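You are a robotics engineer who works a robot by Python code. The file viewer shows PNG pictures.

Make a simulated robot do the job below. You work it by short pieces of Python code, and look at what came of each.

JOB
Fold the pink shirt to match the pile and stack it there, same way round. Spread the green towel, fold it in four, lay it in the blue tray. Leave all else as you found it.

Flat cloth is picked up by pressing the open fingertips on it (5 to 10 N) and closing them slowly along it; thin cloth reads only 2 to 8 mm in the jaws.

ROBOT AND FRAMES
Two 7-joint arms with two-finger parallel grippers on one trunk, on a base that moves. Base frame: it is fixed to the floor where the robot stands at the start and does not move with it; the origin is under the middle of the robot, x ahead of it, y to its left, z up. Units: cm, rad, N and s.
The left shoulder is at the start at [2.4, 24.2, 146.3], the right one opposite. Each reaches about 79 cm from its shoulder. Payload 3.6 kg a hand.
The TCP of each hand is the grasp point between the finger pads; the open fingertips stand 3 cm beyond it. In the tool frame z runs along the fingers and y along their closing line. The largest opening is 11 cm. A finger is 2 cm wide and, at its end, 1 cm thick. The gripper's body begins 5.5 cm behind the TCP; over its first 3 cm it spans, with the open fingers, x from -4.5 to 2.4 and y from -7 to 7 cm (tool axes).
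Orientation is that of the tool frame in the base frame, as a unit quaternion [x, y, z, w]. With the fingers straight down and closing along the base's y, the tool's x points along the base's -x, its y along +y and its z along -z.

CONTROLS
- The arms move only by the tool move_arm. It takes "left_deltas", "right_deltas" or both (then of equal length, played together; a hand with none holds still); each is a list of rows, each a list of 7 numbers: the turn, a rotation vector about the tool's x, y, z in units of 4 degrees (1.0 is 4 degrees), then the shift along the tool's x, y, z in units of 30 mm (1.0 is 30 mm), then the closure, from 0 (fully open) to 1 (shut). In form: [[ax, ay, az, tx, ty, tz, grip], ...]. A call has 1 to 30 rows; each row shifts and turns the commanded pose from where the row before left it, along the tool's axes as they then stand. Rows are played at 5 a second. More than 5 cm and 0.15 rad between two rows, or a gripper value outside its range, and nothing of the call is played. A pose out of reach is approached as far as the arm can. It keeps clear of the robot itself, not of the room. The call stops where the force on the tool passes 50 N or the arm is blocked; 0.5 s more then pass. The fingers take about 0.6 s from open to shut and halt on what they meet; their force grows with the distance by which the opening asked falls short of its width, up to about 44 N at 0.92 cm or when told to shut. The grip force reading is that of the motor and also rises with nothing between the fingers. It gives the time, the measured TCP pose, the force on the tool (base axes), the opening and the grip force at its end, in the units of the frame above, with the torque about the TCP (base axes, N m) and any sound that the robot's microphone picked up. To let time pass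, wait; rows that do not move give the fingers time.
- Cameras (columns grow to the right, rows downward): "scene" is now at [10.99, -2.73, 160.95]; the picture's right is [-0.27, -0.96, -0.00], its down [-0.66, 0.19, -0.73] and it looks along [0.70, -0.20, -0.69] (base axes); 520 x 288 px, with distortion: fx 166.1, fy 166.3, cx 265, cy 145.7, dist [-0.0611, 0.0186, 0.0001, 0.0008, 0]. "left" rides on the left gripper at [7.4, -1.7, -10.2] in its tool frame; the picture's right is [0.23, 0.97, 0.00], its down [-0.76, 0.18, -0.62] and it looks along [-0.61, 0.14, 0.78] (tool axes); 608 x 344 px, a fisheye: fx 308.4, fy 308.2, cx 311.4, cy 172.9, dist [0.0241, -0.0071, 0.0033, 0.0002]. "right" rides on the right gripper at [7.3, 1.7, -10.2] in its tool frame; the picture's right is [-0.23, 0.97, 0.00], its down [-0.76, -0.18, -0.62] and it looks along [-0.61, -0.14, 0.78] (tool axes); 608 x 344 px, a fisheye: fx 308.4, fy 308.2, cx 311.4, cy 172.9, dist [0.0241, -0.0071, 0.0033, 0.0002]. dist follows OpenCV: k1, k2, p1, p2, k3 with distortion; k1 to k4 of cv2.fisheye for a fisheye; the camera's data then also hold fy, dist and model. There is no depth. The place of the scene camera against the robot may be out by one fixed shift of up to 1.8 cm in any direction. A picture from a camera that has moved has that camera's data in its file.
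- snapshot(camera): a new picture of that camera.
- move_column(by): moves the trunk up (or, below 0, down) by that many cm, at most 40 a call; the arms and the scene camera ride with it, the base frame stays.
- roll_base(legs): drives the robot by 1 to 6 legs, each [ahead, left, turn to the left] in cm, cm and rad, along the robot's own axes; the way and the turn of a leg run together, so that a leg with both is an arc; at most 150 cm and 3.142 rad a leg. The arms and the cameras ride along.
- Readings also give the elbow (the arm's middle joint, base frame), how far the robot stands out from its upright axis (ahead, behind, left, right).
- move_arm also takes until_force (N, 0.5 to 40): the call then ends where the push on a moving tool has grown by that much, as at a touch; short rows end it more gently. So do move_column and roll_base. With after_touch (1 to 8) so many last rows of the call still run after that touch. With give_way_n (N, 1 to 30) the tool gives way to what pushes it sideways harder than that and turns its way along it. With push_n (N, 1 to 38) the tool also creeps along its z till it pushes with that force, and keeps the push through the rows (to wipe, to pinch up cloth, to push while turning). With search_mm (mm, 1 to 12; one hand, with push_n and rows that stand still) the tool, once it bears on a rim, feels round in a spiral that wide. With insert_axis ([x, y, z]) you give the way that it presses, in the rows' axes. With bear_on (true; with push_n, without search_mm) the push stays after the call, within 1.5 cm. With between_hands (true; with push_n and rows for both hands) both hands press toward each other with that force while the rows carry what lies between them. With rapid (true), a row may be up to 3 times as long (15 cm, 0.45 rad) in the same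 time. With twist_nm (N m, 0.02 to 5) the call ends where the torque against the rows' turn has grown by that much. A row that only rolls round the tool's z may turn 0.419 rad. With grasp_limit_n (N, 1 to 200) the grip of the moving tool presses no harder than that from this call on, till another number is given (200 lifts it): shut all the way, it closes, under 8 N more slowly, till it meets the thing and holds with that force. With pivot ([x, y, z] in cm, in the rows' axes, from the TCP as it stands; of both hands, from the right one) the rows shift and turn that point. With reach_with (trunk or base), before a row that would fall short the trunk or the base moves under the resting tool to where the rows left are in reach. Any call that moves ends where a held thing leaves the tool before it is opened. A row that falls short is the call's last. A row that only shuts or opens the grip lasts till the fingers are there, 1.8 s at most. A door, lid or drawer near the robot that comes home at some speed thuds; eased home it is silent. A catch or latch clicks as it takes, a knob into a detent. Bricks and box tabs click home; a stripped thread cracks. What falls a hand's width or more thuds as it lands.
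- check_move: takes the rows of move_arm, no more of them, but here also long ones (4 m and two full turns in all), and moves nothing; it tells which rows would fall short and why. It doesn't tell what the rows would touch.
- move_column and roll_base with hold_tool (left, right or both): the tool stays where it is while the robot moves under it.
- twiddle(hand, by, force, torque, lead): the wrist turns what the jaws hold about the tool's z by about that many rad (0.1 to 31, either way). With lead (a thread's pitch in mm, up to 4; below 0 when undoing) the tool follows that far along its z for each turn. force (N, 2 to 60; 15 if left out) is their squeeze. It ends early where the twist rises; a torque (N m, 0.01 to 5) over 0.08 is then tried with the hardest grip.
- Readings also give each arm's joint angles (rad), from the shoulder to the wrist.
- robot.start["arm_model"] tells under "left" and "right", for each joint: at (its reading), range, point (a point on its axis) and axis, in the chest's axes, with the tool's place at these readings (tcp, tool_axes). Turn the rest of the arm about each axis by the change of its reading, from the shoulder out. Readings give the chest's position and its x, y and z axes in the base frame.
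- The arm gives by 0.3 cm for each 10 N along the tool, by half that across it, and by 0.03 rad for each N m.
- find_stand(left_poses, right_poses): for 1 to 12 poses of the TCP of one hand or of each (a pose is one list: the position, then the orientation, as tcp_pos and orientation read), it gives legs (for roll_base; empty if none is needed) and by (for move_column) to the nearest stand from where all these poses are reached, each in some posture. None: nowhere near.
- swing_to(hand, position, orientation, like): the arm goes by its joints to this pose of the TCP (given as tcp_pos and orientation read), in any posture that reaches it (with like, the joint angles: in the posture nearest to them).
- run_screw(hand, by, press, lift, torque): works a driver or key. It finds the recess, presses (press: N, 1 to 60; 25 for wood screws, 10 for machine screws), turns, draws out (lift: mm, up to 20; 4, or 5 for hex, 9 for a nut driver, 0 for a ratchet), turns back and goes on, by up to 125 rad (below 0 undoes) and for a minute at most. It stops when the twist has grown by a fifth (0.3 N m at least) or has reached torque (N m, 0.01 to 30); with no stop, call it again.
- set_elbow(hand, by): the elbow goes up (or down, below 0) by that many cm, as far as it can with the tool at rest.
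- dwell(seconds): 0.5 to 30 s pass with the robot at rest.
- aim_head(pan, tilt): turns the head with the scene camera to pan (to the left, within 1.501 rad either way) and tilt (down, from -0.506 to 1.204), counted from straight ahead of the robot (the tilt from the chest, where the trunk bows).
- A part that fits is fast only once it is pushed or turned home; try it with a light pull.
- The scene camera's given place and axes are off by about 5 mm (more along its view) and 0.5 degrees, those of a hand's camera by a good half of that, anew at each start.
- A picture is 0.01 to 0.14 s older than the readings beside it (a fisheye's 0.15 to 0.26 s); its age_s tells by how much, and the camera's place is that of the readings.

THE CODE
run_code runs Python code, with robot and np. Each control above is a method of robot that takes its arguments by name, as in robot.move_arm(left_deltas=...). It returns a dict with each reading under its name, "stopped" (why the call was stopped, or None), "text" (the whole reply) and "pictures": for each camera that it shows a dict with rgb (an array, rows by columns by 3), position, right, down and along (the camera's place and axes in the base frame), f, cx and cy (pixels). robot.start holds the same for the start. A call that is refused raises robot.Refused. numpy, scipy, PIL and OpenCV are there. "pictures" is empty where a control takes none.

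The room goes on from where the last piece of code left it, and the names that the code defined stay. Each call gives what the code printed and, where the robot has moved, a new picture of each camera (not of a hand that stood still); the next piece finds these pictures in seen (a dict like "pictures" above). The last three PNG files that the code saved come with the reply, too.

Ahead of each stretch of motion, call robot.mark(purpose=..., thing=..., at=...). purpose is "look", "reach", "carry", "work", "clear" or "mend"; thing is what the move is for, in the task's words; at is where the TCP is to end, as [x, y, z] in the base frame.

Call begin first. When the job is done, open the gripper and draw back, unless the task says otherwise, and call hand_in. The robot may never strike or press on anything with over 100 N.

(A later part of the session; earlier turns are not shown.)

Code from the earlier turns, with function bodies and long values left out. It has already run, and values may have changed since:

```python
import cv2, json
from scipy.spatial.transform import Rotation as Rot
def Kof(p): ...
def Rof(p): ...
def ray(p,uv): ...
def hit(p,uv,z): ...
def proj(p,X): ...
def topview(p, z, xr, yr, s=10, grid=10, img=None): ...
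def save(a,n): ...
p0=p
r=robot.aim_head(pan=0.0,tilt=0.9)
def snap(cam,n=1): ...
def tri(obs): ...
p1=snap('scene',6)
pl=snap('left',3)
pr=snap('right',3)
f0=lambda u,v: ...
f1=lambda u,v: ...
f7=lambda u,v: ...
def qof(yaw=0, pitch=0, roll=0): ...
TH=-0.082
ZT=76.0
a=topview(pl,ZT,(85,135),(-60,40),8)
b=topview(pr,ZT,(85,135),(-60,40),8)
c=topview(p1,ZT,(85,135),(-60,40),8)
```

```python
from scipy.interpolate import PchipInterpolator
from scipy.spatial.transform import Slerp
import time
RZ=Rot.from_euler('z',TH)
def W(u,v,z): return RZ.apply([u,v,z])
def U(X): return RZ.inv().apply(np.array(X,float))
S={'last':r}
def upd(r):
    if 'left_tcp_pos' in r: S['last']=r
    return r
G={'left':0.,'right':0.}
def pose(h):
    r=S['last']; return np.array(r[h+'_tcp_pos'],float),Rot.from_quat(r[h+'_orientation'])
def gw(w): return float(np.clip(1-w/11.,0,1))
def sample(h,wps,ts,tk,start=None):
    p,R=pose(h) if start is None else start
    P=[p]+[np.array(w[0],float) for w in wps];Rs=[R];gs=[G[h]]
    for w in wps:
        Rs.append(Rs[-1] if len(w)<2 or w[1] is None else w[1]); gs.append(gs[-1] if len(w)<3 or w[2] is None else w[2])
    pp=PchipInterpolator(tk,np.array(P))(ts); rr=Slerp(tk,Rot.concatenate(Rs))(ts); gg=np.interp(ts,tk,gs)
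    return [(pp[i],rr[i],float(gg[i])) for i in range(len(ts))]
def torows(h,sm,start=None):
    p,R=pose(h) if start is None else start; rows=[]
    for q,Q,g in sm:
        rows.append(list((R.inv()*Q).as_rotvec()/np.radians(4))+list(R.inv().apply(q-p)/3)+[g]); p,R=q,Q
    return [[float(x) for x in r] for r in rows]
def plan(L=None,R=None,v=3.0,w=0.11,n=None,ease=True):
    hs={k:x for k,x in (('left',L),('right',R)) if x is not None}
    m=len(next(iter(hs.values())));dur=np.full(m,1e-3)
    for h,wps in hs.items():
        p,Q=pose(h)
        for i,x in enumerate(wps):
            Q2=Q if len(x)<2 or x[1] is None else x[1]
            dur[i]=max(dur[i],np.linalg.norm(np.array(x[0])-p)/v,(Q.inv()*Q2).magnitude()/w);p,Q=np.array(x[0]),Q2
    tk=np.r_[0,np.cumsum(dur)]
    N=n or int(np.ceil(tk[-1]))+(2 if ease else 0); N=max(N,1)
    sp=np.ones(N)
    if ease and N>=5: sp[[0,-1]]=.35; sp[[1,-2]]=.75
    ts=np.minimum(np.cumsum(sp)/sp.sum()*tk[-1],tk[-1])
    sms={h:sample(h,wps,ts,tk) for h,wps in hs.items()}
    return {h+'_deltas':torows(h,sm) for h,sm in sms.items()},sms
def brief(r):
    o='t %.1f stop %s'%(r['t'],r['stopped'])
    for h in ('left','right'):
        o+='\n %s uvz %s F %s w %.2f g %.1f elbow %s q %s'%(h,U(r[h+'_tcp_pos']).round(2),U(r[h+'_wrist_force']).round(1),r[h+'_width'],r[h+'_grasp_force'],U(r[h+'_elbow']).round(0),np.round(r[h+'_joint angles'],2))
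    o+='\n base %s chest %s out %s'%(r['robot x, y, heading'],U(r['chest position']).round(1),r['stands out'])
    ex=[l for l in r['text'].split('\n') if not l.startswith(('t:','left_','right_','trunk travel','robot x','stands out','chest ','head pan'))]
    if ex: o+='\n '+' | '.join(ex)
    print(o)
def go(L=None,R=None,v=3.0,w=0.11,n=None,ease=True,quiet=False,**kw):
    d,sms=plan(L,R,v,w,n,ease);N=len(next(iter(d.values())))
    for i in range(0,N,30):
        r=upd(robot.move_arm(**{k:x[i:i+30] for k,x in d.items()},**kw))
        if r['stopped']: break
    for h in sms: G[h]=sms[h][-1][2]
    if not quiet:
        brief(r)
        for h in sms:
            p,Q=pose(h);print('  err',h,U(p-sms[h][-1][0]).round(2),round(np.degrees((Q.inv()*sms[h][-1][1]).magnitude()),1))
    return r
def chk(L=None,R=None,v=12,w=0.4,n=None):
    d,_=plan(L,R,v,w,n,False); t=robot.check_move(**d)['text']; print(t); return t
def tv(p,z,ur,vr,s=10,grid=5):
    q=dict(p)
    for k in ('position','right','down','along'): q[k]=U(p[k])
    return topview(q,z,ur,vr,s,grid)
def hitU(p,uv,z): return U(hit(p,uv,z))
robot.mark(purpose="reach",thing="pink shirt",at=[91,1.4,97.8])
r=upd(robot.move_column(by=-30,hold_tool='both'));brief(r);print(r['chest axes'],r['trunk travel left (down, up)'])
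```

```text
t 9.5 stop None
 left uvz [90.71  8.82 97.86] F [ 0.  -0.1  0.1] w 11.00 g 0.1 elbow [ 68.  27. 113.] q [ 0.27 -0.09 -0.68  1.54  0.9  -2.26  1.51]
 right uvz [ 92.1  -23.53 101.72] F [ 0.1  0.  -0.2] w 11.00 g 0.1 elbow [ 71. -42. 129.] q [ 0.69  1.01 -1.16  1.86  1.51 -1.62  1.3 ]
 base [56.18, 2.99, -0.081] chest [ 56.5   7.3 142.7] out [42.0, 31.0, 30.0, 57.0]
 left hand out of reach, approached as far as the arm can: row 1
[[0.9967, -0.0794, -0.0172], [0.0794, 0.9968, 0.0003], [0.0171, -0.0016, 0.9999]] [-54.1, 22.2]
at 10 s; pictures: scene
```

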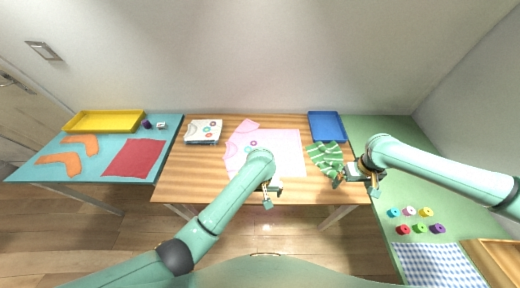

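```python
from scipy.optimize import least_squares
AM=robot.start['arm_model']
def fk(h,q):
    m=AM[h];R=np.eye(3);t=np.zeros(3);pts=[]
    for i in range(7):
        a=np.array(m['axis'][i]);a=a/np.linalg.norm(a);c=np.array(m['point'][i])
        pts.append(R@c+t)
        th=q[i]-m['at'][i];K=np.array([[0,-a[2],a[1]],[a[2],0,-a[0]],[-a[1],a[0],0]])
        Ri=np.eye(3)+np.sin(th)*K+(1-np.cos(th))*K@K
        t=R@(c-Ri@c)+t;R=R@Ri
    return R@np.array(m['tcp'])+t,R@np.array(m['tool_axes']).T,pts
def chest(r=None):
    r=r or S['last'];return np.array(r['chest position']),np.array(r['chest axes']).T
def ik(h,p,Q,ch,q0,ez=None):
    c,C=ch;m=AM[h];lo,hi=np.array(m['range']).T
    pt=C.T@(np.array(p)-c);Rt=C.T@Q.as_matrix()
    def f(q):
        a,B,pts=fk(h,q)
        e=[(a-pt),20*Rot.from_matrix(B@Rt.T).as_rotvec(),0.05*(q-q0)]
        if ez is not None: e.append([0.1*((C@pts[3]+c)[2]-ez)])
        return np.concatenate(e)
    s=least_squares(f,np.clip(q0,lo+.051,hi-.051),bounds=(lo+.05,hi-.05))
    a,B,pts=fk(h,s.x)
    return s.x,np.linalg.norm(s.fun[:6]),U(C@pts[3]+c)
for h in ('left','right'):
    a,B,pts=fk(h,S['last'][h+'_joint angles']);c,C=chest();print(C@a+c,S['last'][h+'_tcp_pos'],C@pts[3]+c,S['last'][h+'_elbow'])
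def chU(u,v,z,bow=2,yaw=0): return W(u,v,z),(RZ*Rot.from_euler('z',yaw,degrees=True)*Rot.from_euler('y',bow,degrees=True)).as_matrix()
qs=np.array([0.64,0.95,-1.17,1.75,1.43,-1.53,1.23])
for cz in (124,116):
  ch=chU(72,7,cz,5)
  for h,v,sg in (('left',29,1),('right',-12,-1)):
    for yaw in (90,-90):
      print(cz,h,yaw)
      q=qs.copy()
      for (u,z,pi) in ((116,79,0),(112,119,35),(126,98,35),(106,80,35)):
        q,e,el=ik(h,W(u,v,z),qof(yaw,pi),ch,q,ez=cz-12);print('   ',u,z,q.round(2),round(e,2),el.round(0))
```

```text
[91.1465129   1.42128658 97.86822653] [91.13, 1.36, 97.86] [ 70.46973266  21.25509365 113.36097299] [70.39, 21.28, 113.42]
[ 89.80393303 -30.96071193 101.76367888] [89.86, -30.99, 101.72] [ 67.57911341 -47.49208783 128.66761691] [67.6, -47.5, 128.7]
124 left 90
    116 79 [ 1.22  0.62 -1.76  1.42  1.62 -1.29  2.83] 0.0 [ 98.  47. 112.]
    112 119 [ 2.83  0.81 -2.52  2.24  1.98 -1.04  2.95] 2.9 [ 85.  53. 144.]
    126 98 [ 1.02  0.71 -1.03  1.77  1.13 -1.61  2.95] 0.08 [ 95.  50. 110.]
    106 80 [ 0.08  0.73 -0.76  2.08  0.39 -1.37  2.95] 0.17 [76. 50. 99.]
124 left -90
    116 79 [ 1.22  0.62 -1.76  1.42  1.62 -1.29 -0.31] 0.0 [ 98.  47. 112.]
    112 119 [ 1.25  0.76 -0.66  2.33  2.34 -2.81  0.8 ] 0.1 [ 97.  51. 117.]
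    126 98 [ 1.11  0.75 -1.16  1.77  1.15 -1.55 -0.14] 0.0 [ 96.  50. 112.]
    106 80 [ 1.17  0.84 -2.11  2.08  0.44 -1.36  0.71] 0.0 [ 93.  53. 112.]
124 right 90
    116 79 [ 1.24  0.55 -1.79  1.4   1.62 -1.29 -0.25] 0.0 [ 99. -31. 112.]
    112 119 [ 1.33  0.7  -0.77  2.31  2.34 -2.81  0.89] 0.12 [ 99. -36. 118.]
    126 98 [ 1.14  0.68 -1.21  1.76  1.14 -1.59 -0.07] 0.0 [ 97. -35. 112.]
    106 80 [ 1.23  0.72 -2.18  2.07  0.51 -1.43  0.83] 0.0 [ 96. -36. 112.]
124 right -90
    116 79 [ 1.24  0.55 -1.79  1.4   1.62 -1.29  2.89] 0.0 [ 99. -31. 112.]
    112 119 [ 2.83  0.65 -2.52  2.21  2.05 -0.95  2.95] 3.3 [ 86. -35. 147.]
    126 98 [ 0.93  0.58 -0.9   1.76  1.08 -1.74  2.95] 0.16 [ 96. -32. 107.]
    106 80 [ 0.09  0.63 -0.77  2.07  0.36 -1.45  2.95] 0.17 [ 76. -34.  97.]
116 left 90
    116 79 [ 1.25  0.72 -1.57  1.61  1.72 -1.57  2.95] 0.22 [ 97.  50. 106.]
    112 119 [ 2.92  0.8  -2.38  2.14  2.21 -1.25  2.95] 1.53 [ 83.  52. 137.]
    126 98 [ 0.97  0.58 -0.69  1.83  1.3  -2.02  2.95] 0.18 [ 96.  47. 100.]
    106 80 [ 0.07  0.72 -0.6   2.32  0.63 -1.68  2.95] 0.22 [76. 51. 91.]
116 left -90
    116 79 [ 1.16  0.72 -1.43  1.61  1.69 -1.68 -0.16] 0.0 [ 96.  49. 104.]
    112 119 [ 1.59  0.78 -0.77  2.18  2.57 -2.81  0.83] 0.22 [ 98.  52. 116.]
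    126 98 [ 1.11  0.69 -0.9   1.83  1.34 -1.88 -0.12] 0.0 [ 97.  49. 104.]
    106 80 [ 1.01  1.01 -1.7   2.32  0.66 -1.55  0.47] 0.0 [ 89.  56. 104.]
116 right 90
    116 79 [ 1.18  0.65 -1.47  1.6   1.69 -1.68 -0.1 ] 0.0 [ 98. -34. 104.]
    112 119 [ 1.64  0.7  -0.84  2.17  2.57 -2.81  0.91] 0.24 [ 99. -36. 117.]
    126 98 [ 1.14  0.62 -0.94  1.82  1.33 -1.92 -0.05] 0.0 [ 98. -33. 104.]
    106 80 [ 1.12  0.89 -1.82  2.31  0.72 -1.64  0.61] 0.0 [ 92. -40. 104.]
116 right -90
    116 79 [ 1.48  0.62 -1.89  1.58  1.8  -1.35  2.95] 0.49 [100. -33. 110.]
    112 119 [ 2.92  0.68 -2.39  2.11  2.25 -1.17  2.95] 1.86 [ 84. -35. 140.]
    126 98 [ 0.9   0.4  -0.57  1.81  1.22 -2.18  2.95] 0.19 [ 97. -28.  97.]
    106 80 [ 0.08  0.6  -0.63  2.31  0.59 -1.78  2.95] 0.2 [ 76. -33.  89.]
at 10 s; pictures: none, as the robot has not moved
```

```python
Lw=[(W(99,38,118),qof(0,20))];Rw=[(W(96,-20,118),qof(25,20))]
t=chk(Lw,Rw)
```

```text
every row is in reach
at 10 s; pictures: scene
```

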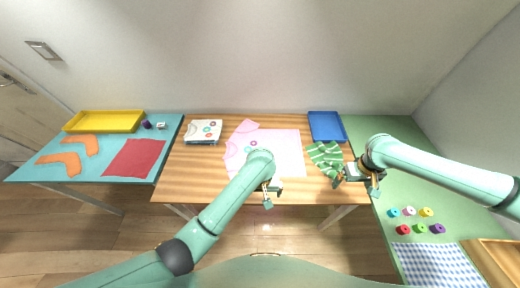

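```python
robot.mark(purpose="reach",thing="pink shirt",at=list(W(99,38,98)))
r=go(Lw,Rw,v=3.5)
pA={k:snap(k,3) for k in ('scene','left','right')}
r=upd(robot.move_column(by=-20));brief(r);print(r['chest axes'],r['trunk travel left (down, up)'])
pB={k:snap(k,3) for k in ('scene','left','right')}
save(tv(pB['scene'],ZT,(88,165),(-50,70),12),'a.png')
save(np.vstack([pA['left']['rgb'],pA['right']['rgb']]),'b.png')
```

```text
t 12.5 stop None
 left uvz [ 98.95  38.1  118.01] F [ 0.3 -0.5 -0.2] w 11.00 g 0.1 elbow [ 71.  48. 119.] q [ 0.4   0.55 -0.15  2.09  1.63 -2.56  1.44]
 right uvz [ 96.   -19.89 117.99] F [-0.1  0.5 -0.6] w 11.00 g 0.0 elbow [ 73. -43. 134.] q [ 0.93  1.09 -1.06  2.22  1.56 -1.81  1.17]
 base [56.18, 2.98, -0.081] chest [ 56.5   7.4 142.8] out [45.0, 31.0, 47.0, 58.0]
 left joints allow a turn about the tool's z of: [4.363, -1.571] | right joints allow a turn about the tool's z of: [1.745, -4.014]
  err left [-0.05  0.1   0.01] 0.3
  err right [ 0.    0.11 -0.01] 0.3
t 15.6 stop None
 left uvz [98.93 38.09 98.08] F [ 0.  -0.6 -0.5] w 11.00 g 0.1 elbow [ 73.  59. 112.] q [ 0.76  1.12 -0.74  2.22  1.57 -1.86  1.48]
 right uvz [ 95.95 -19.93  98.07] F [ 0.1  0.3 -0.6] w 11.00 g 0.1 elbow [ 74. -44. 114.] q [ 0.99  1.16 -1.06  2.35  1.55 -1.81  1.24]
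 base [56.18, 2.99, -0.081] chest [ 59.9   7.4 122.8] out [45.0, 31.0, 59.0, 59.0]
[[0.9905, -0.0789, -0.1125], [0.0794, 0.9968, 0.0], [0.1121, -0.0089, 0.9937]] [-34.1, 42.2]
at 16 s; pictures: scene, right, left, a.png, b.png
```

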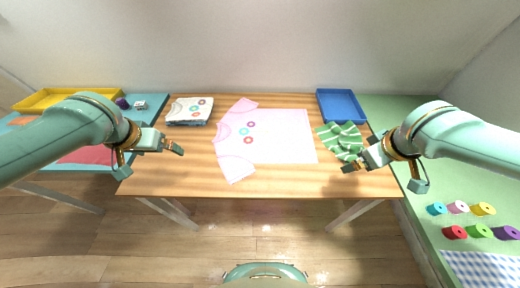

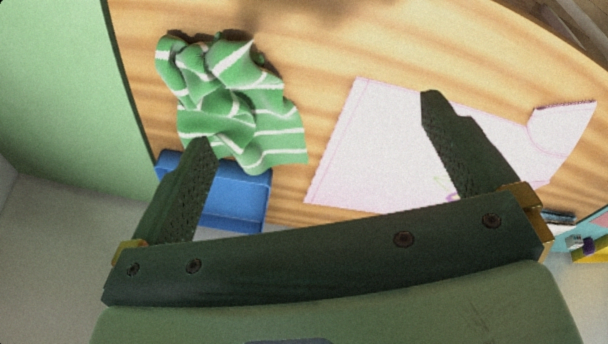

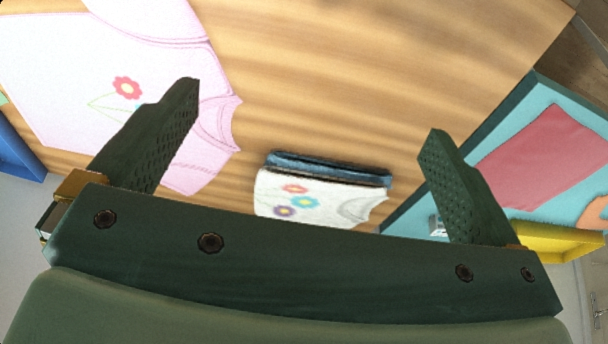

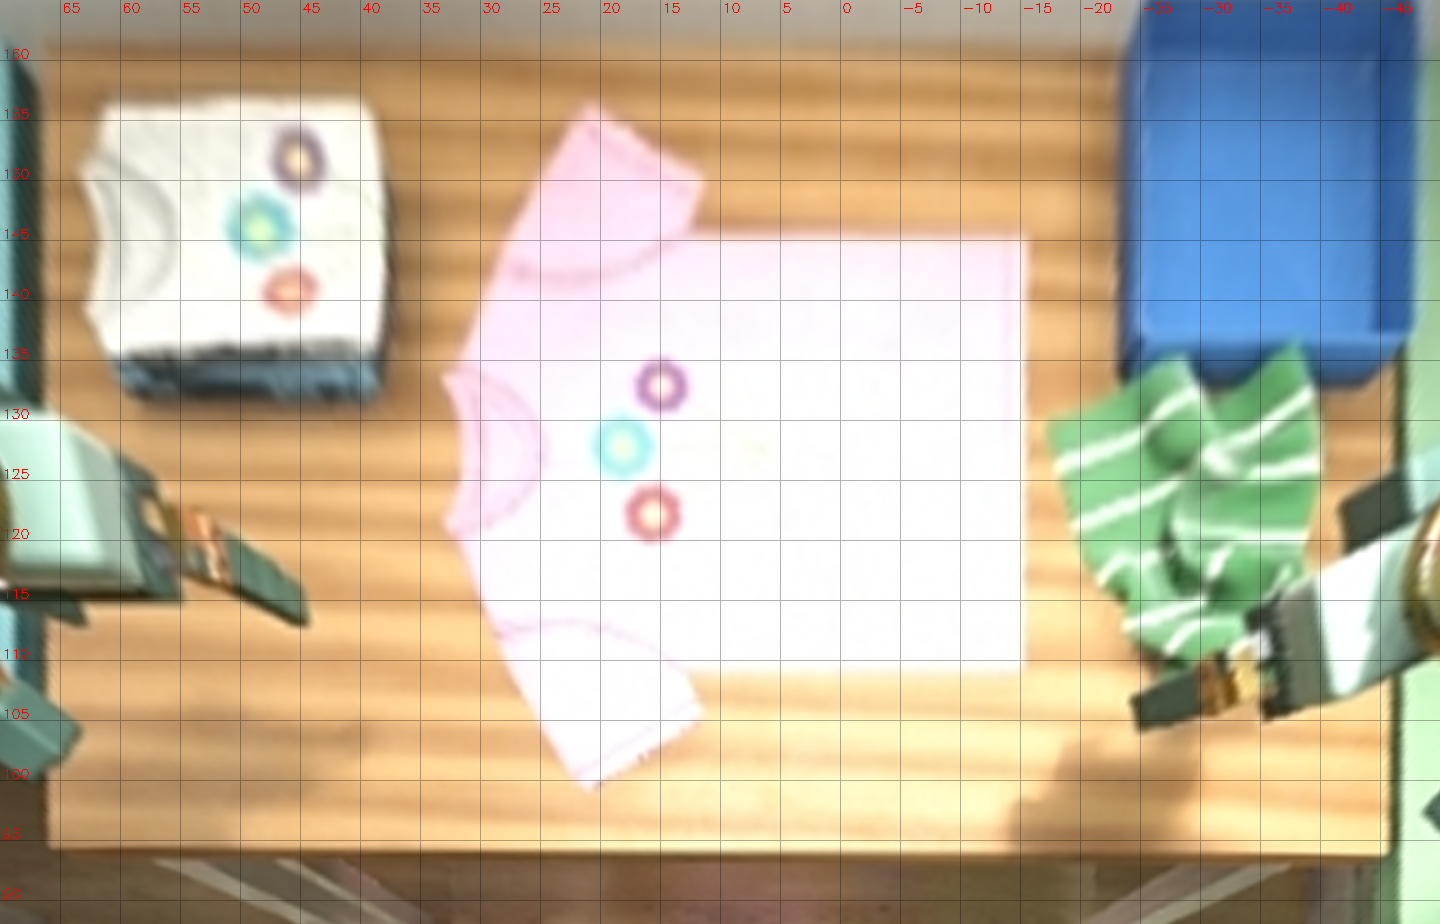

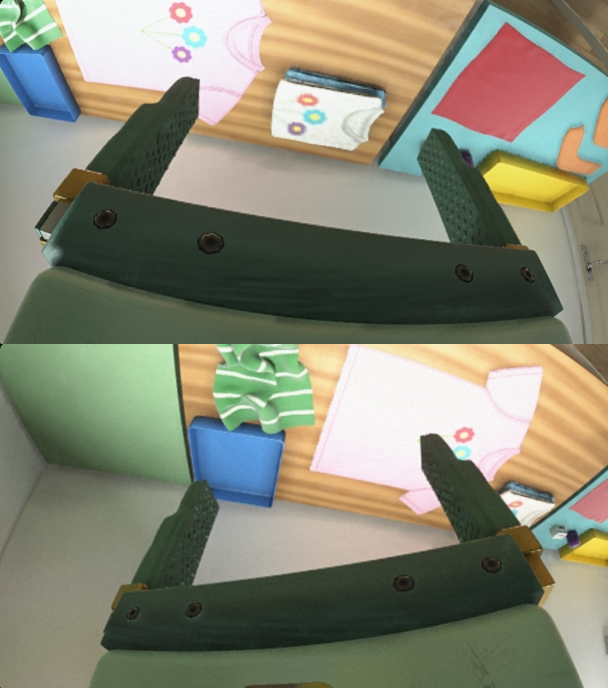

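```python
for z in (80,72):
  for u in (90,85,80,75,70):
    print(u,z,end=' ')
    t=chk([(W(95,20,z+5),qof(0,0)),(W(u,7.4,z),qof(0,-30))],None,v=8)
a=tv(pA['left'],ZT,(95,162),(-20,68),9);b=tv(pB['left'],ZT,(95,162),(-20,68),9)
c=tv(pA['right'],ZT,(95,162),(-50,38),9);d=tv(pB['right'],ZT,(95,162),(-50,38),9)
save(np.vstack([np.hstack([a,c]),np.hstack([b,d])]),'a.png')
save(cv2.resize(pB['left']['rgb'][135:240,235:405][::-1,::-1],None,fx=8,fy=8,interpolation=cv2.INTER_CUBIC),'b.png')
```

```text
90 80 every row is in reach
85 80 every row is in reach
80 80 every row is in reach
75 80 every row is in reach
70 80 left hand would fall short: row 7 (row 7: the arm would meet the robot's body; short by 3.3 cm and 0.052 rad; the last pose is in reach with the trunk moved by 5.0 cm; with reach_with the robot looks for a place from which the rows are in reach)
90 72 every row is in reach
85 72 every row is in reach
80 72 every row is in reach
75 72 every row is in reach
70 72 every row is in reach
at 16 s; pictures: scene, a.png, b.png
```

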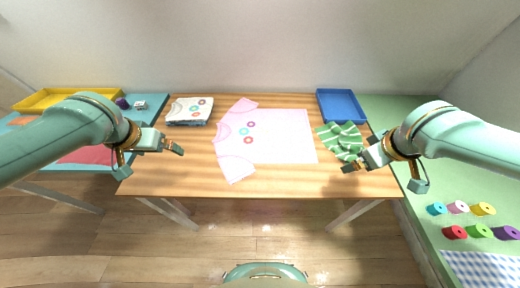

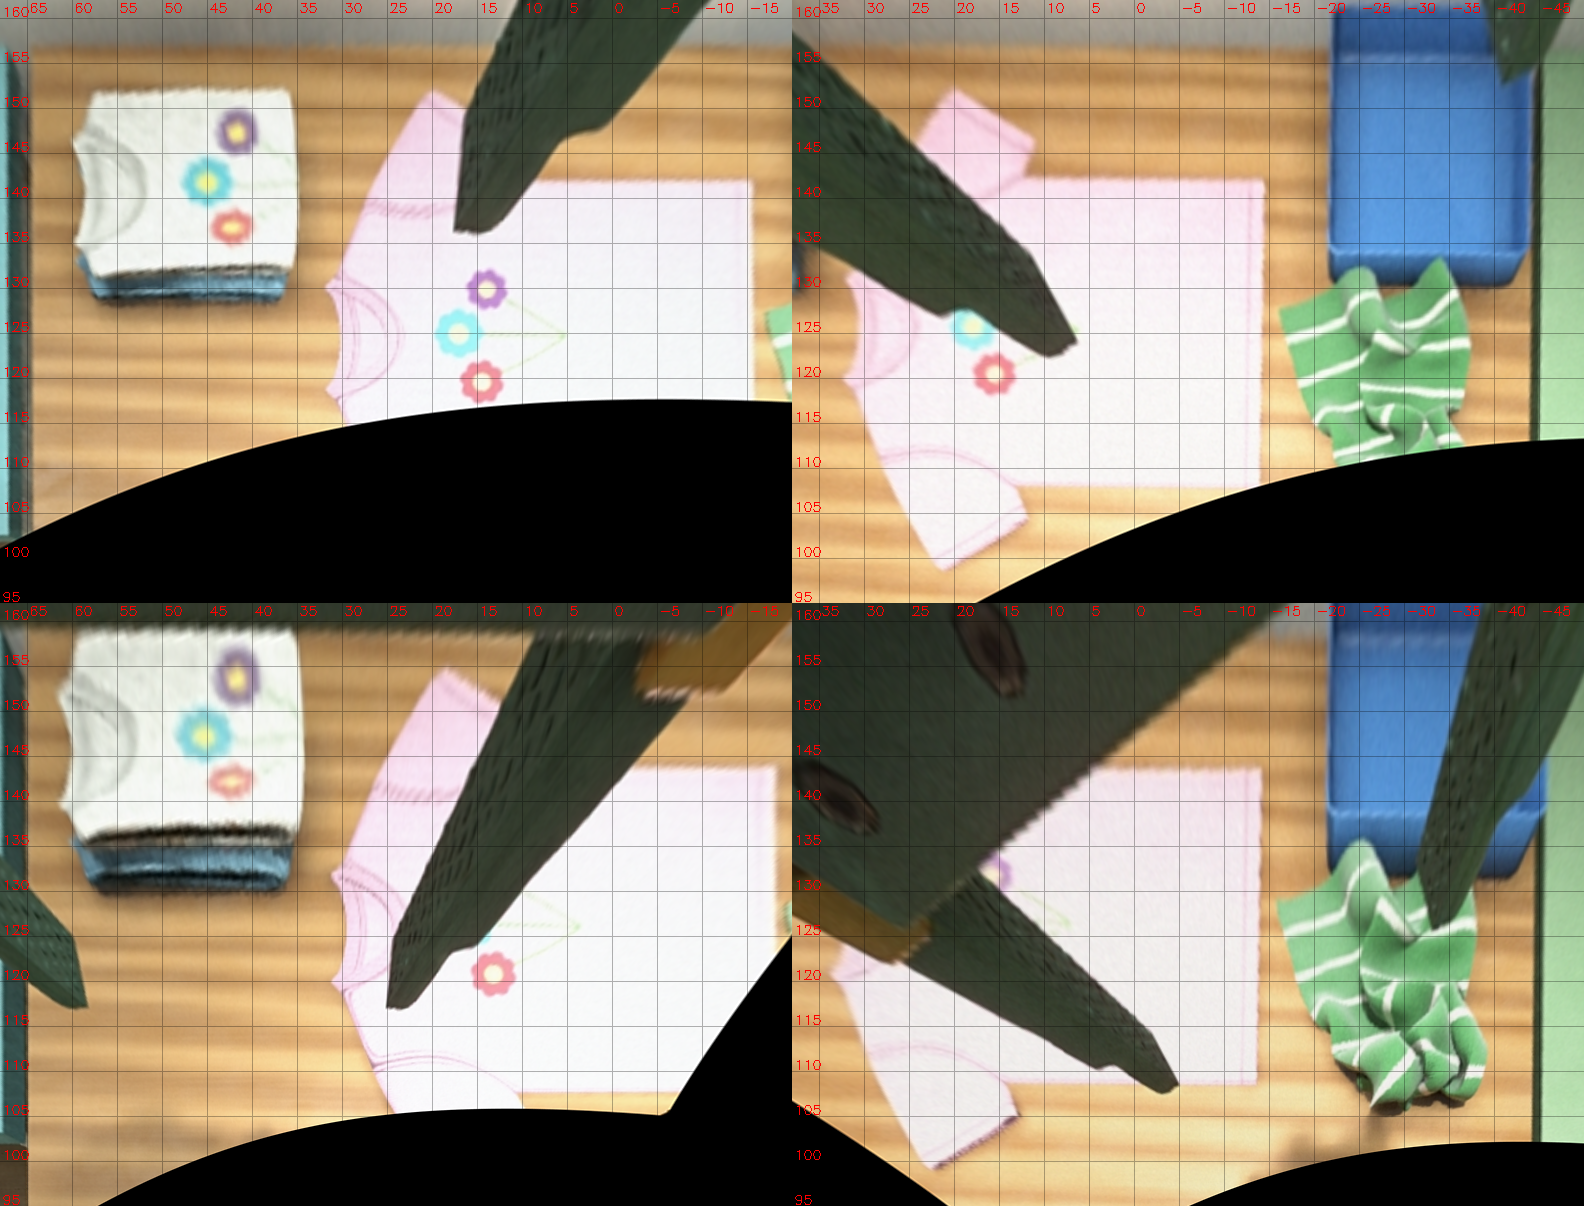

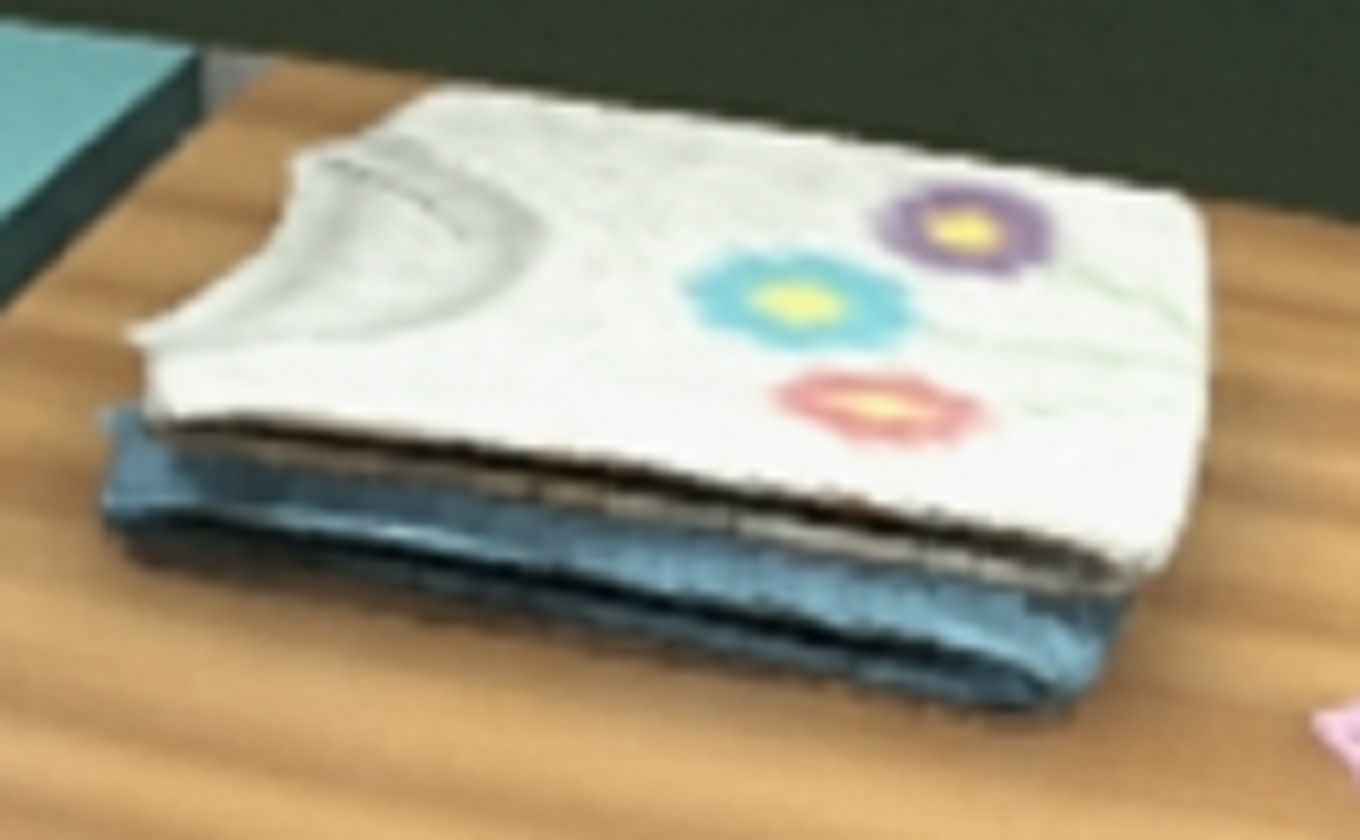

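```python
def rect2px(p,c,r,u1,v1,s,z=76.): return proj(p,[W(u1-r/s,v1-c/s,z)])[0]
obs=[]  # cam, pic, name, px
def add(cam,p,pts,u1,v1,s,off=(0,0)):
    for k,(c,r) in pts.items(): obs.append((cam,p,k,rect2px(p,c-off[0],r-off[1],u1,v1,s)))
add('left',pA['left'],dict(red=(482,382),teal=(458,333),pur=(487,289),cf=(326,286),cn=(326,390),hf=(752,181),sf=(431,90),pred=(232,227),pteal=(207,182),ppur=(237,133)),162,68,9)
add('right',pA['right'],dict(red=(994,374),hf=(1264,180),hn=(1261,487),sf=(954,89),sf2=(1035,142),sn=(945,570),sn2=(1029,520),cn=(843,380),cf=(845,279)),162,38,9,(792,0))
add('left',pB['left'],dict(red=(493,974),cf=(331,875),cn=(331,982),hf=(776,766),sf=(446,667),pred=(231,781),pteal=(204,735),ppur=(237,679)),162,68,9,(0,603))
add('right',pB['right'],dict(hf=(1261,768),hn=(1256,1085),sn=(932,1170),sn2=(1020,1117),cn=(829,974)),162,38,9,(792,603))
add('scene',pB['scene'],dict(red=(653,514),teal=(622,446),pur=(661,385),cf=(441,374),cn=(441,524),hf=(1029,235),hn=(1025,670),sf=(590,100),sf2=(707,178),sn=(589,793),sn2=(705,714),pred=(290,291),pteal=(260,228),ppur=(298,160)),165,70,12)
names=sorted(set(o[2] for o in obs));cams=['scene','left','right']
def adj(p,e):
    R=Rof(p);R2=R@Rot.from_rotvec(e[:3]).as_matrix();q=dict(p)
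    q['position']=p['position']+R@e[3:6];q['right'],q['down'],q['along']=R2.T;return q
def unpack(x):
    E={c:x[1+6*i:7+6*i] for i,c in enumerate(cams)};P={}
    for i,k in enumerate(names):
        a=x[19+3*i:22+3*i];P[k]=np.array([a[0],a[1],a[2] if k[:2] in('pr','pt','pp') else x[0]])
    return E,P
def res(x,zp=None):
    E,P=unpack(x);e=[]
    for c,p,k,px in obs: e+=list((proj(adj(p,E[c]),[W(*P[k])])[0]-px)/(0.35 if c=='scene' else 0.8))
    for c in cams:
        e+=list(E[c][:3]/np.radians(0.5 if c=='scene' else 0.35))+list(E[c][3:]/(1.0 if c=='scene' else 0.4))
    e+=list((x[21::3]-80)*1e-3)
    if zp: e.append((x[0]-zp)/0.05)
    return np.array(e)
x0=np.r_[77,np.zeros(18),np.concatenate([hitU([o for o in obs if o[2]==k][0][1],[[o for o in obs if o[2]==k][0][3]],77)[0] for k in names])]
sol=least_squares(res,x0);E,P=unpack(sol.x)
print(sol.x[0],np.sqrt(np.mean(sol.fun**2)))
for c in cams: print(c,np.degrees(E[c][:3]).round(2),E[c][3:].round(2))
for k in names: print(k,P[k].round(1))
```

```text
78.56909153987809 0.638563627932734
scene [-0.93  0.03 -0.16] [-0.09  0.27  1.67]
left [ 0.34 -0.53 -0.32] [-0.18  0.04  0.57]
right [-0.19  0.77 -0.12] [ 0.17  0.07 -0.81]
cf [128.1  31.2  78.6]
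cn [117.3  31.2  78.6]
hf [139.1 -13.7  78.6]
hn [106.2 -13.7  78.6]
ppur [140.4  40.   81.6]
pred [130.9  40.5  81.9]
pteal [135.9  43.   81.4]
pur [127.8  14.4  78.6]
red [118.1  14.9  78.6]
sf [148.7  19.8  78.6]
sf2 [143.1  10.9  78.6]
sn [96.9 20.  78.6]
sn2 [102.6  11.   78.6]
teal [123.2  17.4  78.6]
at 16 s; pictures: none, as the robot has not moved
```

```python
ZT=78.5
def cs(cam,n=2): return adj(snap(cam,n),E[cam])
a=tv(adj(pA['left'],E['left']),81.5,(120,150),(28,62),22,2);b=tv(adj(pB['left'],E['left']),81.5,(120,150),(28,62),22,2)
save(np.hstack([a,b]),'a.png')
save(tv(adj(pB['scene'],E['scene']),ZT,(88,160),(-48,68),13),'b.png')
```

```text
at 16 s; pictures: a.png, b.png
```

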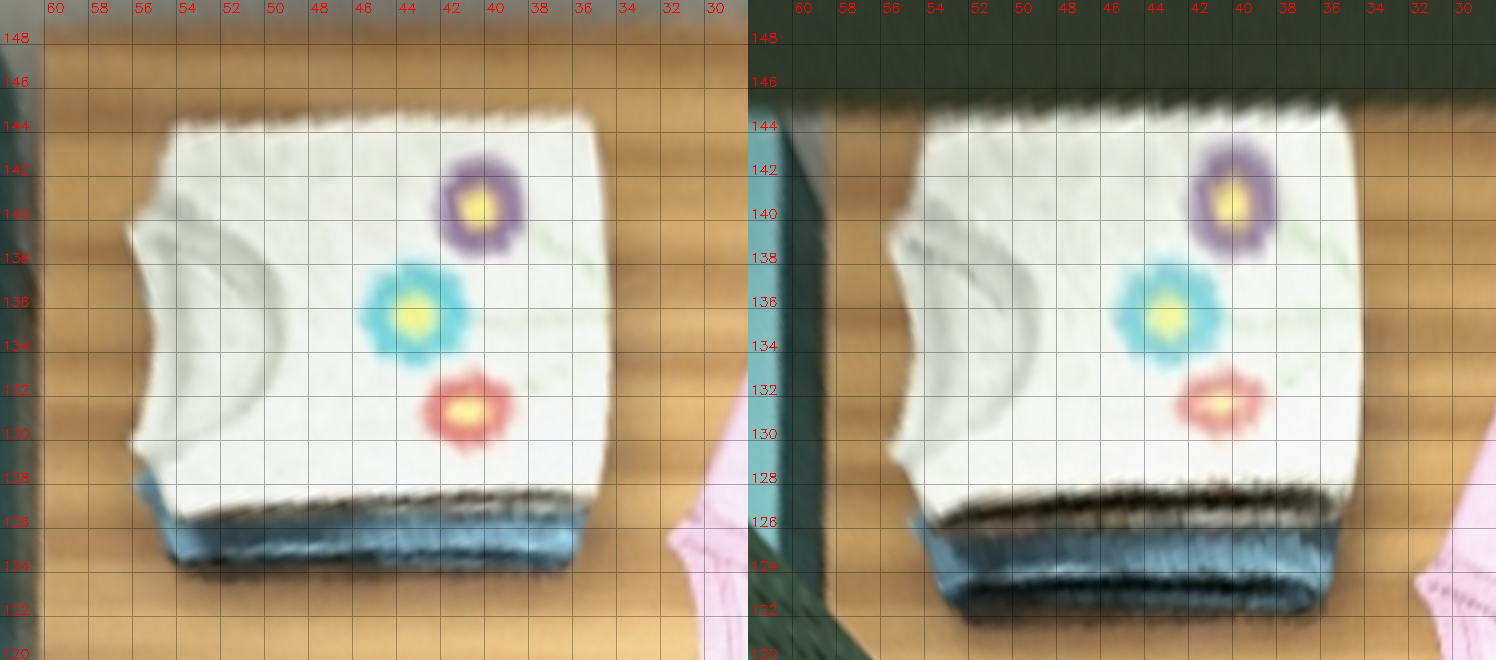

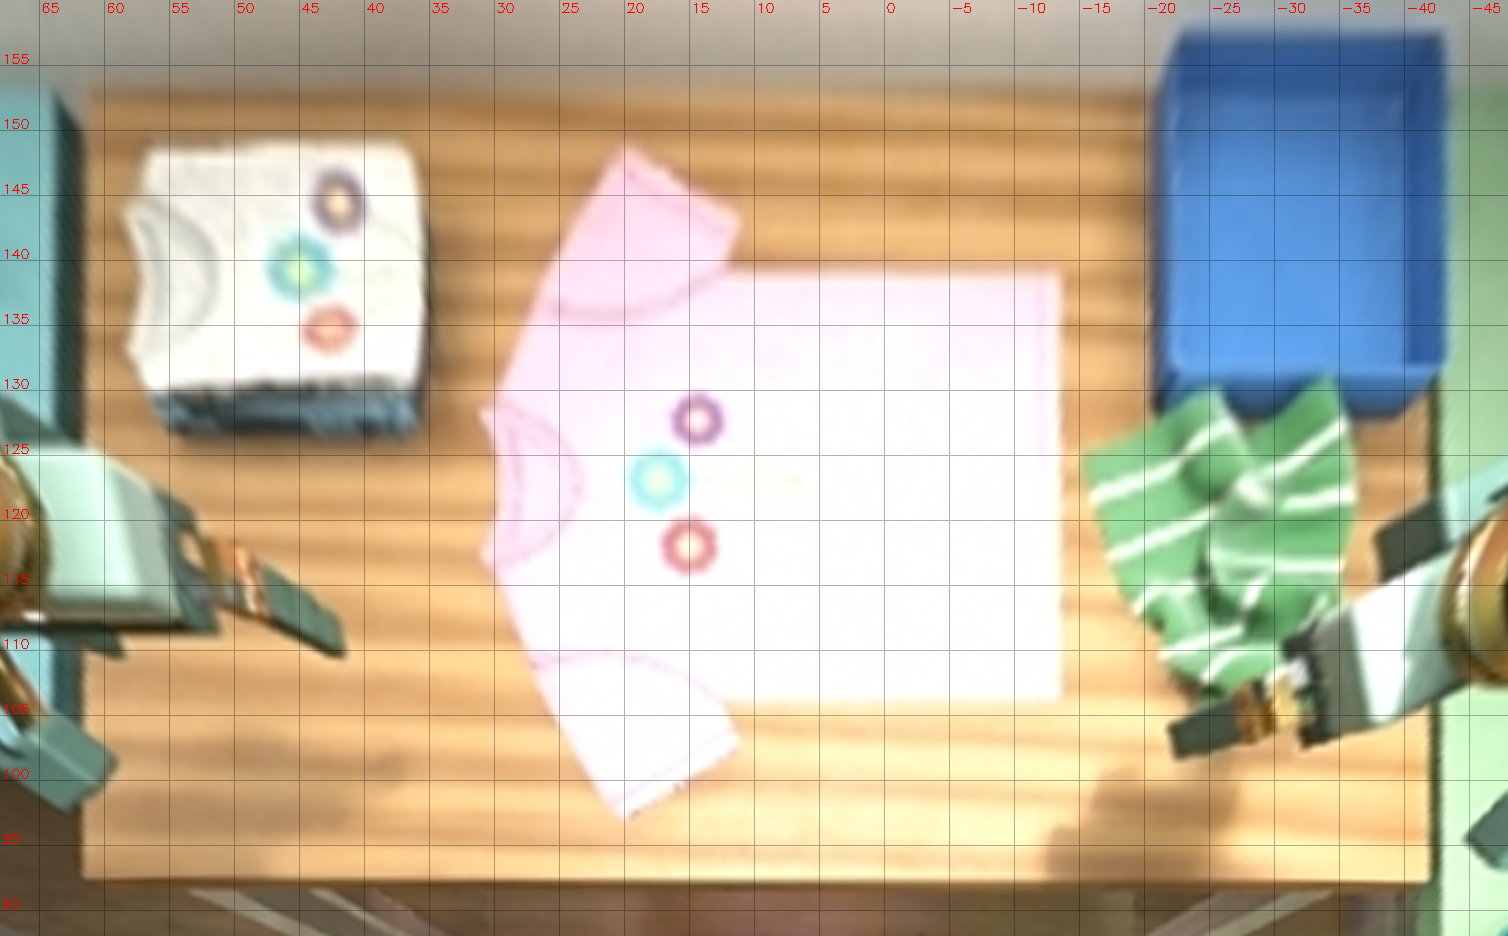

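```python
uL=113.6
Lw=[(W(109,29.5,92),qof(-65,6),gw(7)),(W(uL,26.8,85.0),qof(-90,0),gw(5))]
Rw=[(W(108,-13,92),qof(72,6),gw(7)),(W(uL,-11.6,85.0),qof(90,0),gw(5))]
t=chk(Lw,Rw)
if 'every row' in t:
    robot.mark(purpose="reach",thing="pink shirt",at=list(W(uL,26.8,81.4)))
    r=go(Lw,Rw,v=3,w=0.11)
    pC={k:snap(k,2) for k in ('scene','left','right')}
    a=tv(adj(pC['left'],E['left']),ZT,(98,130),(10,38),22,2);b=tv(adj(pC['right'],E['right']),ZT,(98,130),(-22,6),22,2)
    save(np.hstack([a,b]),'a.png')
```

```text
every row is in reach
t 19.6 stop None
 left uvz [113.62  26.74  84.92] F [ 0.  -0.1  0.2] w 5.18 g 0.2 elbow [ 87.  39. 106.] q [ 1.05  0.31 -0.92  1.02  1.47 -1.91 -0.45]
 right uvz [113.68 -11.59  85.02] F [ 0.  -0.1 -0.1] w 4.90 g 0.0 elbow [ 88. -25. 108.] q [ 1.13  0.36 -1.11  1.03  1.57 -1.81 -0.44]
 base [56.18, 2.99, -0.081] chest [ 60.    7.4 122.8] out [64.0, 31.0, 39.0, 40.0]
 left joints allow a turn about the tool's z of: [2.443, -3.491] | right joints allow a turn about the tool's z of: [3.316, -2.443]
  err left [ 0.02 -0.06 -0.08] 0.4
  err right [0.08 0.01 0.02] 0.3
at 20 s; pictures: scene, right, left, a.png
```

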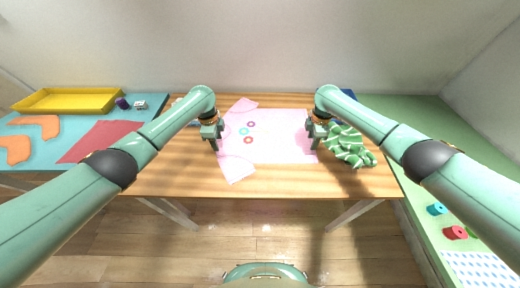

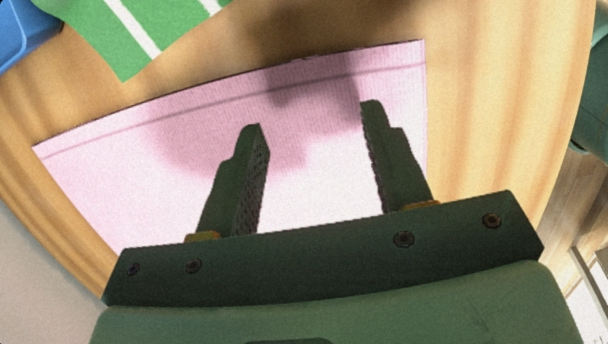

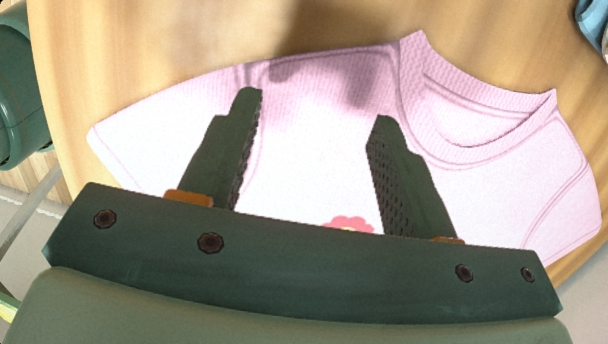

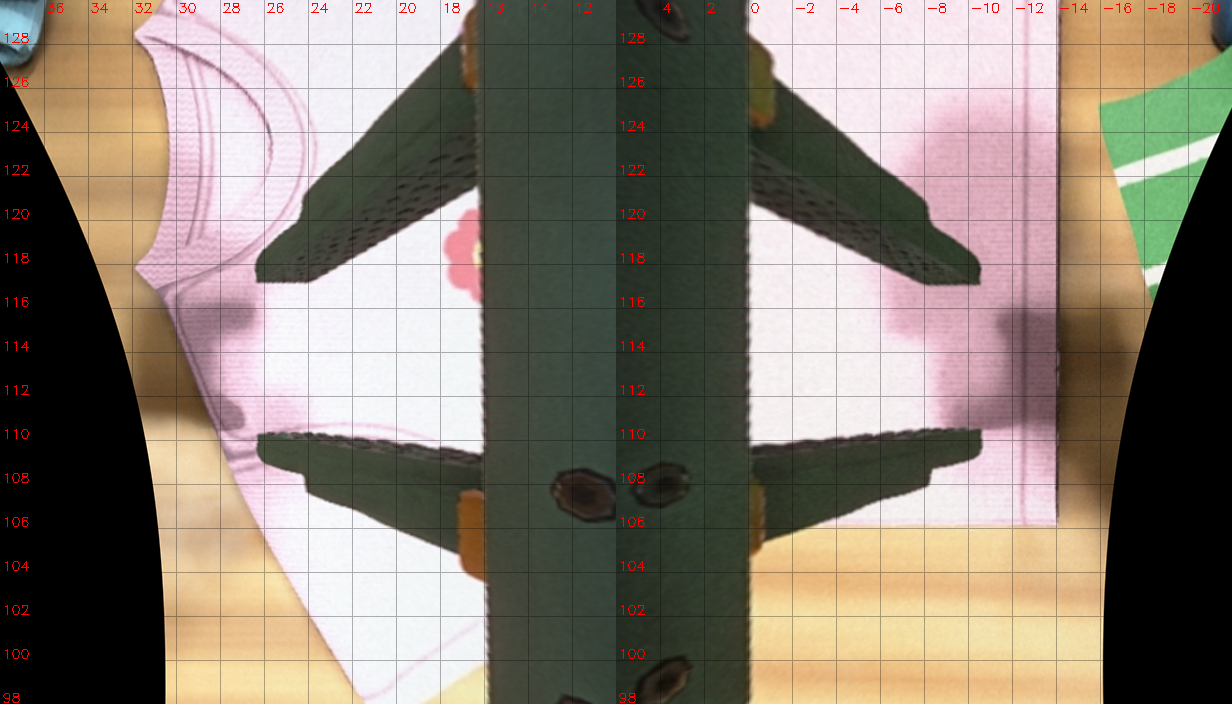

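```python
robot.mark(purpose="reach",thing="pink shirt",at=list(W(113.9,26.9,81.3)))
r=go([(W(113.9,26.9,82.6),qof(-90,0)),(W(113.9,26.9,79.5),)],[(W(113.6,-11.6,82.6),qof(90,0)),(W(113.6,-11.6,79.5),)],v=0.4,ease=False,until_force=2.5)
```

```text
t 22.5 stop stopped in row 12 (left hand): the force on the tool changed by as much as was asked; the commanded pose now lies on the row's line, as far along as the tool got
 left uvz [113.82  26.88  81.22] F [ 0.3 -0.2  1.2] w 4.99 g 0.0 elbow [ 87.  38. 105.] q [ 1.03  0.26 -0.93  0.9   1.37 -1.76 -0.57]
 right uvz [113.67 -11.55  81.15] F [-0.3  0.2  0.8] w 4.90 g 0.0 elbow [ 88. -24. 106.] q [ 1.09  0.3  -1.11  0.91  1.48 -1.69 -0.54]
 base [56.18, 2.99, -0.081] chest [ 60.    7.4 122.8] out [64.0, 31.0, 38.0, 39.0]
 left joints allow a turn about the tool's z of: [2.443, -3.665] | right joints allow a turn about the tool's z of: [3.491, -2.443] | stopped in row 12 (left hand): the force on the tool changed by as much as was asked; the commanded pose now lies on the row's line, as far along as the tool got
  err left [-0.08 -0.02  1.72] 0.4
  err right [0.07 0.05 1.65] 0.3
at 22 s; pictures: scene, right, left
```

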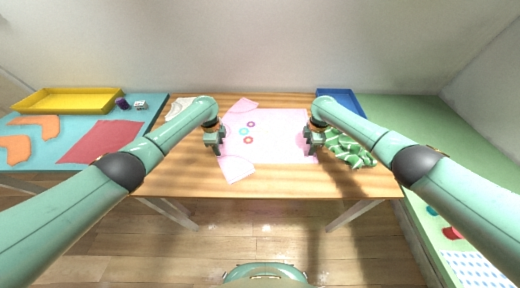

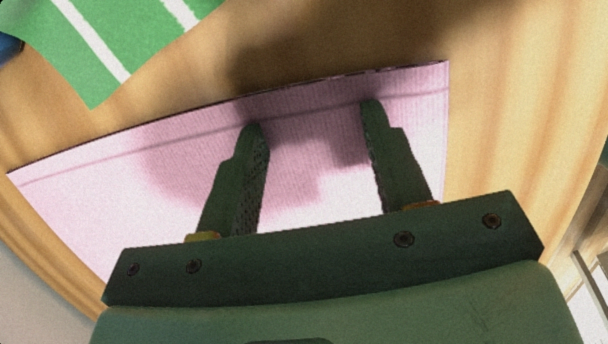

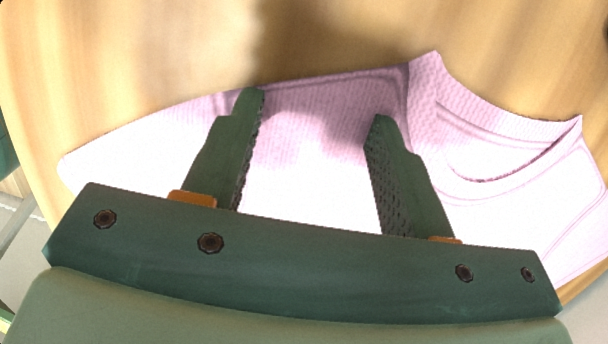

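```python
def pinch(hs,push=7,n=10,pre=4,**kw):
    d={}
    for h in hs:
        g0=G[h];d[h+'_deltas']=[[0,0,0,0,0,0,g0]]*pre+[[0,0,0,0,0,0,float(g0+(1-g0)*(i+1)/n)] for i in range(n)]+[[0,0,0,0,0,0,1.]]*2;G[h]=1.
    r=upd(robot.move_arm(push_n=push,**d,**kw));brief(r);return r
robot.mark(purpose="work",thing="pink shirt",at=list(W(113.9,26.9,81.1)))
r=pinch(['left','right'])
```

```text
t 46.0 stop None
 left uvz [113.87  26.84  81.17] F [0.7 0.3 7.1] w 0.47 g 8.0 elbow [ 87.  37. 105.] q [ 1.03  0.26 -0.93  0.88  1.36 -1.76 -0.57]
 right uvz [113.61 -11.5   81.07] F [-1.6 -0.3  7.4] w 0.74 g 12.0 elbow [ 88. -23. 106.] q [ 1.08  0.3  -1.11  0.91  1.48 -1.68 -0.54]
 base [56.18, 2.99, -0.081] chest [ 59.9   7.4 122.8] out [64.0, 31.0, 38.0, 39.0]
 left joints allow a turn about the tool's z of: [2.443, -3.665] | right joints allow a turn about the tool's z of: [3.491, -2.443]
at 46 s; pictures: scene, right, left
```

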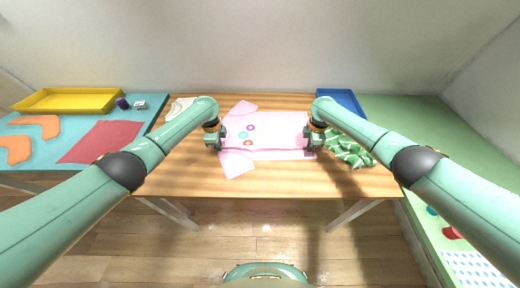

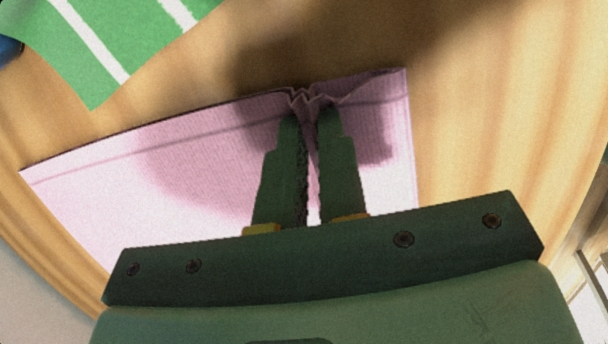

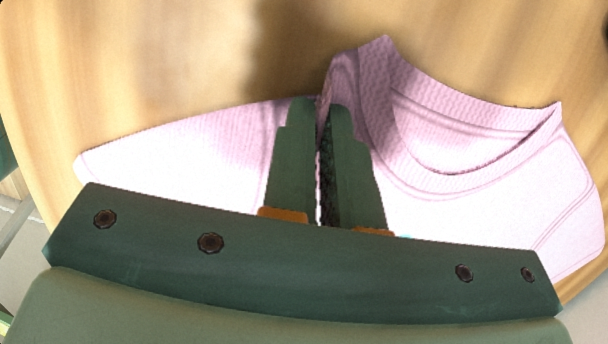

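```python
ZT=78.1
def tip(u,v,z,Q,g=None): return (W(u,v,z)-Q.apply([0,0,3.]),Q,g)
def tipU(h):
    p,Q=pose(h);return U(p+Q.apply([0,0,3.]))
vL,vR=27.0,-11.7
def both(lst,g=None): return [tip(u+.1,vL,z,qof(-90,pi),g) for u,z,pi in lst],[tip(u-.1,vR,z,qof(90,pi),g) for u,z,pi in lst]
Lw,Rw=both([(114,84,2),(114.5,98,20),(113,112.5,42)])
t=chk(Lw,Rw,v=5)
if 'every row' in t:
    robot.mark(purpose="work",thing="pink shirt",at=list(Lw[-1][0]))
    r=go(Lw,Rw,v=2.0)
    p=cs('scene');save(cv2.resize(p['rgb'][20:220,150:380],None,fx=5,fy=5,interpolation=cv2.INTER_CUBIC),'a.png')
```

```text
every row is in reach
t 50.3 stop None
 left uvz [111.19  27.09 114.39] F [ 0.4 -1.4 -0.8] w 0.43 g 6.5 elbow [ 86.  49. 113.] q [ 1.25  0.65 -0.81  2.    1.52 -2.19  0.11]
 right uvz [111.04 -11.66 114.47] F [ 0.2  1.4 -0.6] w 0.65 g 8.8 elbow [ 87. -35. 117.] q [ 1.4   0.72 -1.    2.01  1.53 -2.05  0.15]
 base [56.18, 2.99, -0.081] chest [ 60.    7.4 122.7] out [58.0, 31.0, 49.0, 50.0]
 left joints allow a turn about the tool's z of: [3.142, -2.793] | right joints allow a turn about the tool's z of: [2.793, -3.142]
  err left [ 0.1   0.09 -0.34] 0.5
  err right [ 0.15  0.04 -0.26] 0.3
at 51 s; pictures: scene, right, left, a.png
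```

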